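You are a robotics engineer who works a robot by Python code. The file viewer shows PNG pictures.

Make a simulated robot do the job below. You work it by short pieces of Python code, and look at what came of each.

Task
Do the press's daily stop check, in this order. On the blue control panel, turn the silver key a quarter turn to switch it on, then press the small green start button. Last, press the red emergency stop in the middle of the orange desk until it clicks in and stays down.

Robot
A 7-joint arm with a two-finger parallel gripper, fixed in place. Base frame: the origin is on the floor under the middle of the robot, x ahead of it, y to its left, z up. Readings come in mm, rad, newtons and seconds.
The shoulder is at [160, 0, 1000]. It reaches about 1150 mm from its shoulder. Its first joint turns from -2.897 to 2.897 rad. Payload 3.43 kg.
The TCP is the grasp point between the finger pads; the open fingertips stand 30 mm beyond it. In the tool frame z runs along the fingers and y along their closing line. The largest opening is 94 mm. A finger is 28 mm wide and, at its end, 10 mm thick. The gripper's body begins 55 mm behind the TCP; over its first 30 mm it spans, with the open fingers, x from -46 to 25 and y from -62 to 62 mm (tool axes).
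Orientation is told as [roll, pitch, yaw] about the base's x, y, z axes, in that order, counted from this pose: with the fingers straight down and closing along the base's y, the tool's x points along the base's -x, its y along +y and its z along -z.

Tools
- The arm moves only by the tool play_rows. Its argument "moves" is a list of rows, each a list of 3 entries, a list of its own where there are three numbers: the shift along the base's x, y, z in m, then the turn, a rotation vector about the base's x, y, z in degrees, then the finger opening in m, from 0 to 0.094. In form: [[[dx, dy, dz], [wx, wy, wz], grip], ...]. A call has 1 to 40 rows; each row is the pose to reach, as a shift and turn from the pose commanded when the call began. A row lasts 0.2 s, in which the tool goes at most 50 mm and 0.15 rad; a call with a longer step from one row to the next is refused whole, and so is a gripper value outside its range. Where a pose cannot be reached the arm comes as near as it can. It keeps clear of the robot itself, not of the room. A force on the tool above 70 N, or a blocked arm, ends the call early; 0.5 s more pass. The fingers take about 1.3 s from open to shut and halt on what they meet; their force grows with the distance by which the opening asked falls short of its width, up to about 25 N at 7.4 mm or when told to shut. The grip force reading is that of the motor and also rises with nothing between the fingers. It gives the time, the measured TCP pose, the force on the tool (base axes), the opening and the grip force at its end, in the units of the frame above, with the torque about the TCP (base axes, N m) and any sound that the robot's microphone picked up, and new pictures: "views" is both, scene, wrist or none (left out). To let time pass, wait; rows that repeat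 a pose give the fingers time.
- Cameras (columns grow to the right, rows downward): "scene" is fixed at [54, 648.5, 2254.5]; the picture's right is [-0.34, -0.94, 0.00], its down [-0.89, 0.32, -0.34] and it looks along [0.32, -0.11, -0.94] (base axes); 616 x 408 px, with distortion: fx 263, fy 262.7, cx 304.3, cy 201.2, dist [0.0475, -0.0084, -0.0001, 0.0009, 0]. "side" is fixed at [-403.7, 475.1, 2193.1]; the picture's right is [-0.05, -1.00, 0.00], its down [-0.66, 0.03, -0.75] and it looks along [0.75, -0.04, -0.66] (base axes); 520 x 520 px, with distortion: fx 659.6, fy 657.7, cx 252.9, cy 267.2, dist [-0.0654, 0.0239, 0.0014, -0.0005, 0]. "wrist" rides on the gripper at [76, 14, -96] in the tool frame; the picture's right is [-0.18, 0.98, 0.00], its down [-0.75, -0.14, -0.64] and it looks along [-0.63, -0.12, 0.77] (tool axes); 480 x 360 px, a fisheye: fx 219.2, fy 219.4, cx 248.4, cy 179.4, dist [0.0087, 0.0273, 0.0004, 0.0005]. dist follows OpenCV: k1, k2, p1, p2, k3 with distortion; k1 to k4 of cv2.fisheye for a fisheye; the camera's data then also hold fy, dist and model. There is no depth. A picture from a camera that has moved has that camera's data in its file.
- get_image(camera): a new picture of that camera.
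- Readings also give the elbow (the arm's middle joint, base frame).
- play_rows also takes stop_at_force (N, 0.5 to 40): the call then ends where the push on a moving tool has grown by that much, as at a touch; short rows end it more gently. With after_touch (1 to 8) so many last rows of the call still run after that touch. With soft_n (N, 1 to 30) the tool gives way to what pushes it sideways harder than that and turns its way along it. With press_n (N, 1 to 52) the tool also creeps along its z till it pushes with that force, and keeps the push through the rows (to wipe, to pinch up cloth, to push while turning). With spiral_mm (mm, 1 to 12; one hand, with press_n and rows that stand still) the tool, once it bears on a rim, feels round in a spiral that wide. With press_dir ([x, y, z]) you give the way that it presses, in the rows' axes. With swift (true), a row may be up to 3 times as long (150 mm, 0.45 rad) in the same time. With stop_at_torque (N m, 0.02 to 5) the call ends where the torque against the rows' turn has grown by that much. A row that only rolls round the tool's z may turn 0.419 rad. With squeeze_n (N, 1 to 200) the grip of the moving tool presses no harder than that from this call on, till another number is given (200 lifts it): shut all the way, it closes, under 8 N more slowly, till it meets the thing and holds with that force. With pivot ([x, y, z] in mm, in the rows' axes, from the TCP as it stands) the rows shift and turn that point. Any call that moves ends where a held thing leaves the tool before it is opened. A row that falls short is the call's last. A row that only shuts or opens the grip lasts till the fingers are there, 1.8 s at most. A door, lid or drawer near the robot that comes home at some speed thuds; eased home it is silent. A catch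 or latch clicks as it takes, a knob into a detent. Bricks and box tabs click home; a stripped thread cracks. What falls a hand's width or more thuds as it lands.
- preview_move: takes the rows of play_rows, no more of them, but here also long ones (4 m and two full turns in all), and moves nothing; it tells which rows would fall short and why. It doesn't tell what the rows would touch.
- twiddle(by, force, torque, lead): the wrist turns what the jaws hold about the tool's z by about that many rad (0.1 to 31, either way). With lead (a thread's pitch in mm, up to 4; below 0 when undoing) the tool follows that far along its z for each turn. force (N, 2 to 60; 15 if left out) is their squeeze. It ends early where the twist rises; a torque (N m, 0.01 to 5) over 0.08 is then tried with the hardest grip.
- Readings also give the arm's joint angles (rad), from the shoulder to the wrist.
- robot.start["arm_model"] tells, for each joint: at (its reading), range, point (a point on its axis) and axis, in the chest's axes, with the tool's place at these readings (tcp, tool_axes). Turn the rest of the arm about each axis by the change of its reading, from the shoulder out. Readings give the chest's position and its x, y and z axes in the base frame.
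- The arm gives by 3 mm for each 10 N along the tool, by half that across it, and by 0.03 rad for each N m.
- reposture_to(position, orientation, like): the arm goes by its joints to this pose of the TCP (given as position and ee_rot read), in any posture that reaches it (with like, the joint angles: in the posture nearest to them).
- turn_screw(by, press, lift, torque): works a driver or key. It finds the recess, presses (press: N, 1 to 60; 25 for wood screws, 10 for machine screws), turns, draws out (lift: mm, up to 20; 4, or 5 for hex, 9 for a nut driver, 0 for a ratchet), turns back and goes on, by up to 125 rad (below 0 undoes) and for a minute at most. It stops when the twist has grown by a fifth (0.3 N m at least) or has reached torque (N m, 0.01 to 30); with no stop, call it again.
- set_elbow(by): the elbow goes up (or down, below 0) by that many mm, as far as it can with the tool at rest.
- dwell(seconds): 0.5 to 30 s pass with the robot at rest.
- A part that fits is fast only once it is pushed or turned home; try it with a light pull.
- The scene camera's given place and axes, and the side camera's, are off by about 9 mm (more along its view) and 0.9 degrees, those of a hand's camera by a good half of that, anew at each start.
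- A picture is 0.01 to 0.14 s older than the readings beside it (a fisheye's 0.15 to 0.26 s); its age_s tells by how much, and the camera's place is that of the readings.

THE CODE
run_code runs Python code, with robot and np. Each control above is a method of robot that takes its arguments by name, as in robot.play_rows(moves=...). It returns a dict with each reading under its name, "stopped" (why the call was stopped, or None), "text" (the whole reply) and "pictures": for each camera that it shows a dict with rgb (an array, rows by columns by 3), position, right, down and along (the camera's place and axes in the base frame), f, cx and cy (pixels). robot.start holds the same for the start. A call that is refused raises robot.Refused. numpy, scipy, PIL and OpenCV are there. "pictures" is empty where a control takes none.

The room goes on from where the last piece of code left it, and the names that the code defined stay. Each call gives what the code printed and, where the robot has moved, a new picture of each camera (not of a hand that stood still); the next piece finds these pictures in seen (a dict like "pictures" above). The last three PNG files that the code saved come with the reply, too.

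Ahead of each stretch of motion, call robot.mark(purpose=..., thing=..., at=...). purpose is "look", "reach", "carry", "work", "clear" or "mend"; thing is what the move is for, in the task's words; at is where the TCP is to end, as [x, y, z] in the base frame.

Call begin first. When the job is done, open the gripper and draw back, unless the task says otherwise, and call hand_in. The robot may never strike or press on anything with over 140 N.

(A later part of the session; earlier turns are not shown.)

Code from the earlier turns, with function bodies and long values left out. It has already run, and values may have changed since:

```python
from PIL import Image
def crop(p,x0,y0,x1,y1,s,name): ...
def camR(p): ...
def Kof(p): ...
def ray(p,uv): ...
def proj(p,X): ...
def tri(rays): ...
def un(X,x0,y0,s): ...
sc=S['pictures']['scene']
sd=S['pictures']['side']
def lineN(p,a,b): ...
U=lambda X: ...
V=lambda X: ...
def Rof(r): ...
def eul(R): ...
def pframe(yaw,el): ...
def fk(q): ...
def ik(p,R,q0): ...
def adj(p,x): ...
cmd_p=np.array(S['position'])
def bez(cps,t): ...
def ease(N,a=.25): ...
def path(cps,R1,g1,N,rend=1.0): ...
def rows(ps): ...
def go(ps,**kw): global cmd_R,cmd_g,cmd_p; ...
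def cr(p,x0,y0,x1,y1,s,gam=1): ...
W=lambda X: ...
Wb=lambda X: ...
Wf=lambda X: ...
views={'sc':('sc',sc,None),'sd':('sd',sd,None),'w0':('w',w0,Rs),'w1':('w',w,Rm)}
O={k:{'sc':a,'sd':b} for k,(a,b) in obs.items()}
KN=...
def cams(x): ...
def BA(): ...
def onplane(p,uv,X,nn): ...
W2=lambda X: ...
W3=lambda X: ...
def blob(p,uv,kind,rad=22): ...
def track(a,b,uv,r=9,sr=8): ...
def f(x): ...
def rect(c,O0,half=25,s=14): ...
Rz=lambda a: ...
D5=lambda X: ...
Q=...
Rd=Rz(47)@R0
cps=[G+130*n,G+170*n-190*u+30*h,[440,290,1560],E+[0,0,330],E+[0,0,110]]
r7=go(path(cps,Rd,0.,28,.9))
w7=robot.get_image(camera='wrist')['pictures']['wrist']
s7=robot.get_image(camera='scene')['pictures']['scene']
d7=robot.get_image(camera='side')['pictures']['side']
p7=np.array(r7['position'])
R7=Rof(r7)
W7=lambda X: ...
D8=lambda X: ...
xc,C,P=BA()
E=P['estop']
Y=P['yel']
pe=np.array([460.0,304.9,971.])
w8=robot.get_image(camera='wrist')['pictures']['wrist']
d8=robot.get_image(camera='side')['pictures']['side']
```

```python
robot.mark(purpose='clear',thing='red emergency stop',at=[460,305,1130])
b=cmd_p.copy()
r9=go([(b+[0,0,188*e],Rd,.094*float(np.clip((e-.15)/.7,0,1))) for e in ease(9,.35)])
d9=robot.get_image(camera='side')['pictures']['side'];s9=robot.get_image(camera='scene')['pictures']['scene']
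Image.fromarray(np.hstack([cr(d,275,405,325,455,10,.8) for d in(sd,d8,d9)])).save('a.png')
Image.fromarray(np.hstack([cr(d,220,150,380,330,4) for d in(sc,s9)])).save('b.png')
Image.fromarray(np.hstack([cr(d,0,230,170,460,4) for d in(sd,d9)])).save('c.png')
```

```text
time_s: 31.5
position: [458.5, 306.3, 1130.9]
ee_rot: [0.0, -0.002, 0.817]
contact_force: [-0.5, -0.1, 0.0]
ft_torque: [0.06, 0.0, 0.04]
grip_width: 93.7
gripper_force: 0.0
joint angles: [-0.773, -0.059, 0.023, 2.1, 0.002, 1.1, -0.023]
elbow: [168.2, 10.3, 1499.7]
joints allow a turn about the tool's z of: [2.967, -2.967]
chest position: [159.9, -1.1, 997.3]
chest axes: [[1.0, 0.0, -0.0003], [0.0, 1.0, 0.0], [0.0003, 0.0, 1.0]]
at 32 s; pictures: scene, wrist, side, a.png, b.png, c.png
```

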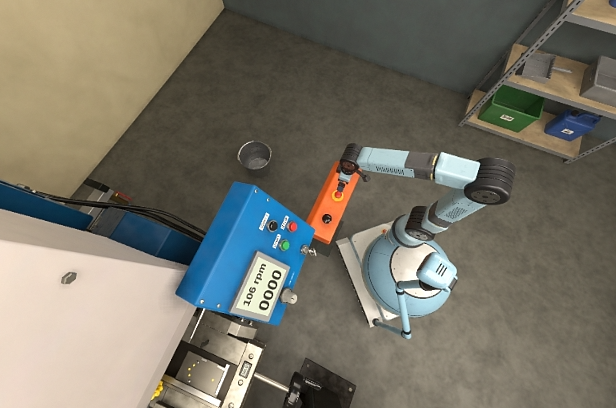

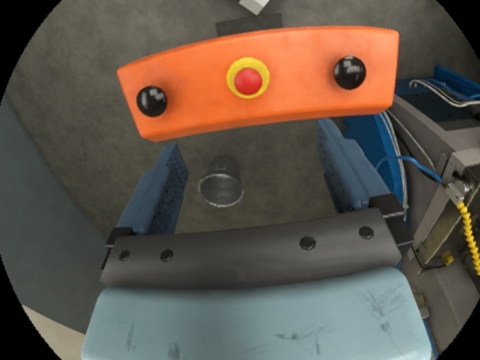

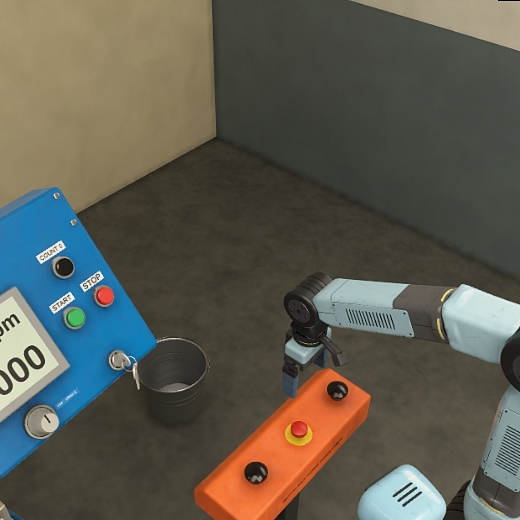

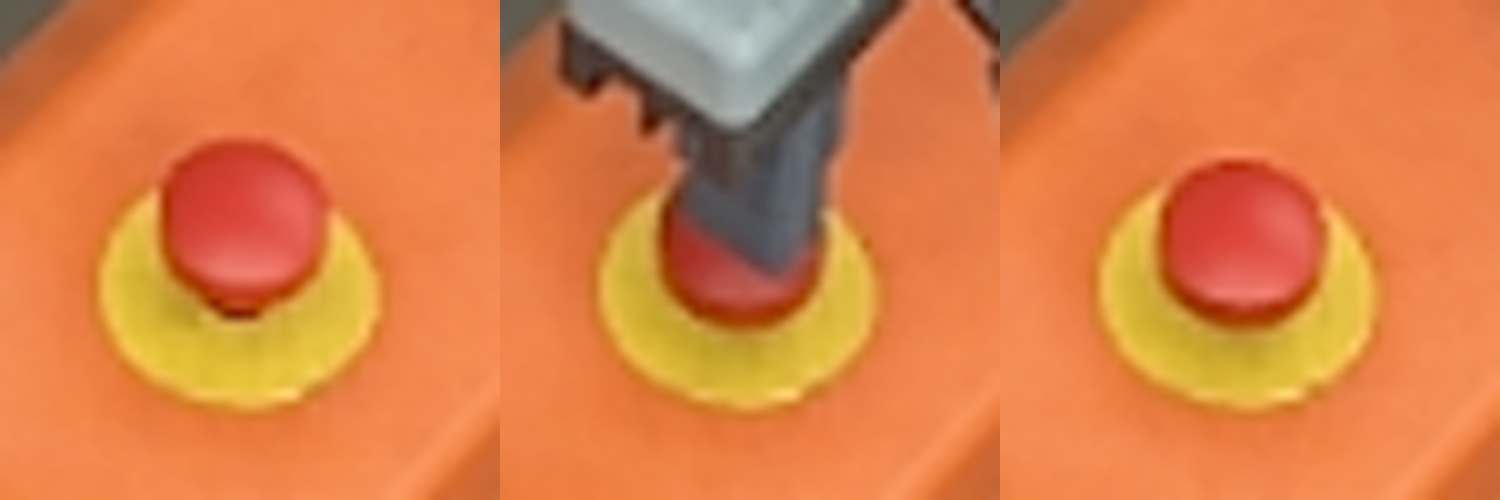

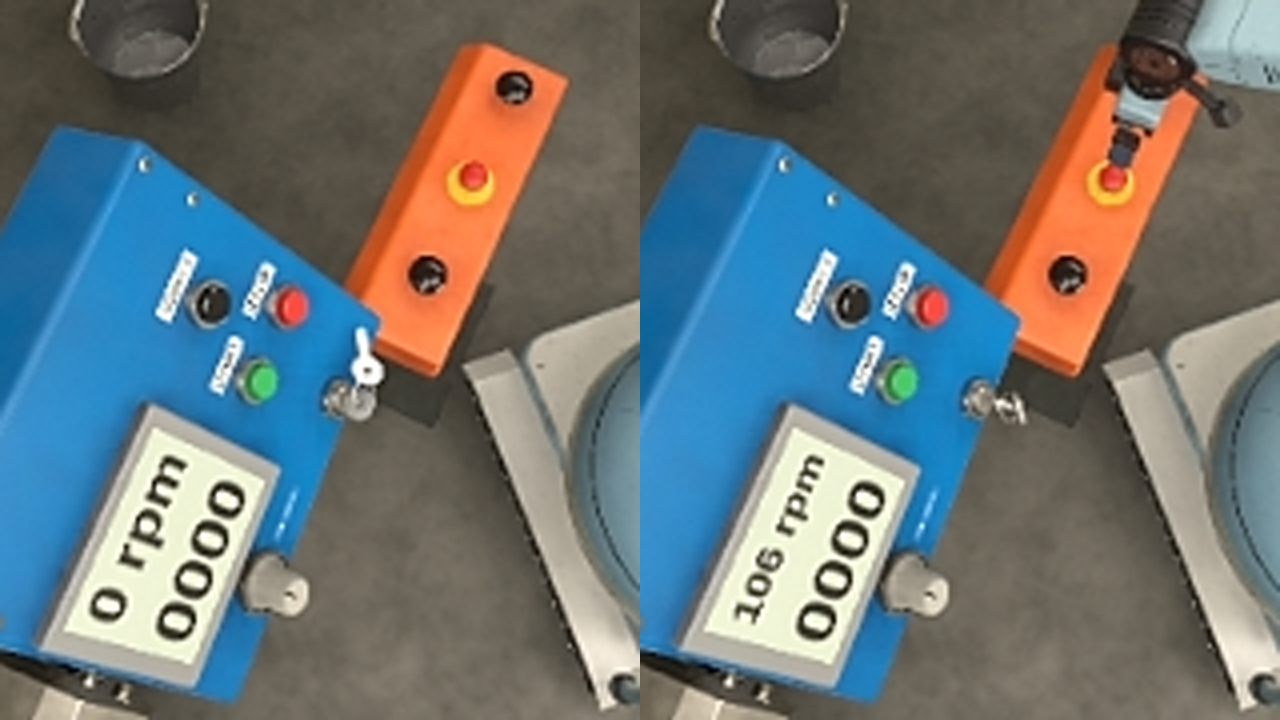

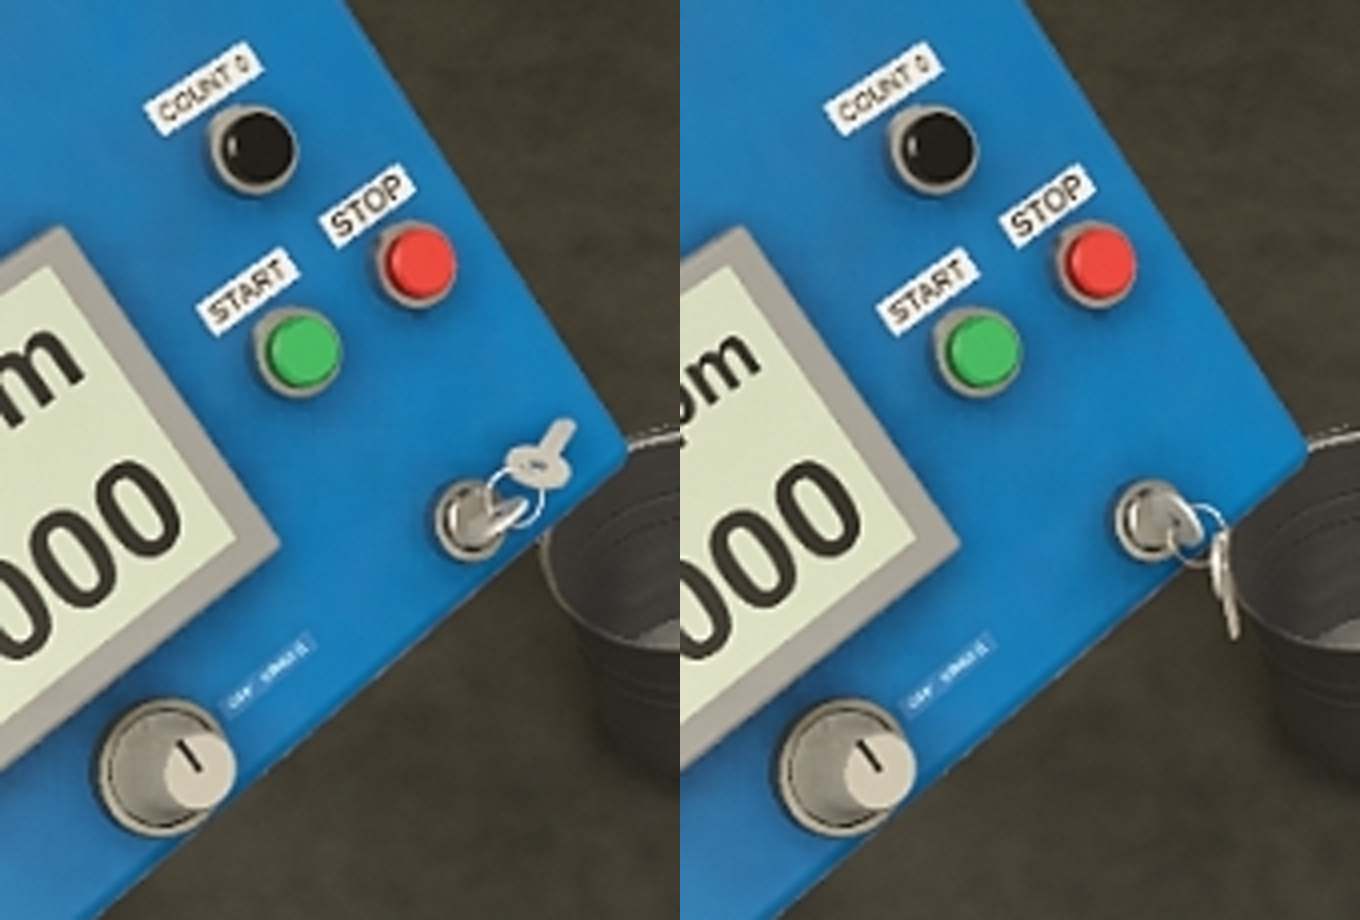

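Request:
hand_in()

```text
Handed in.
```

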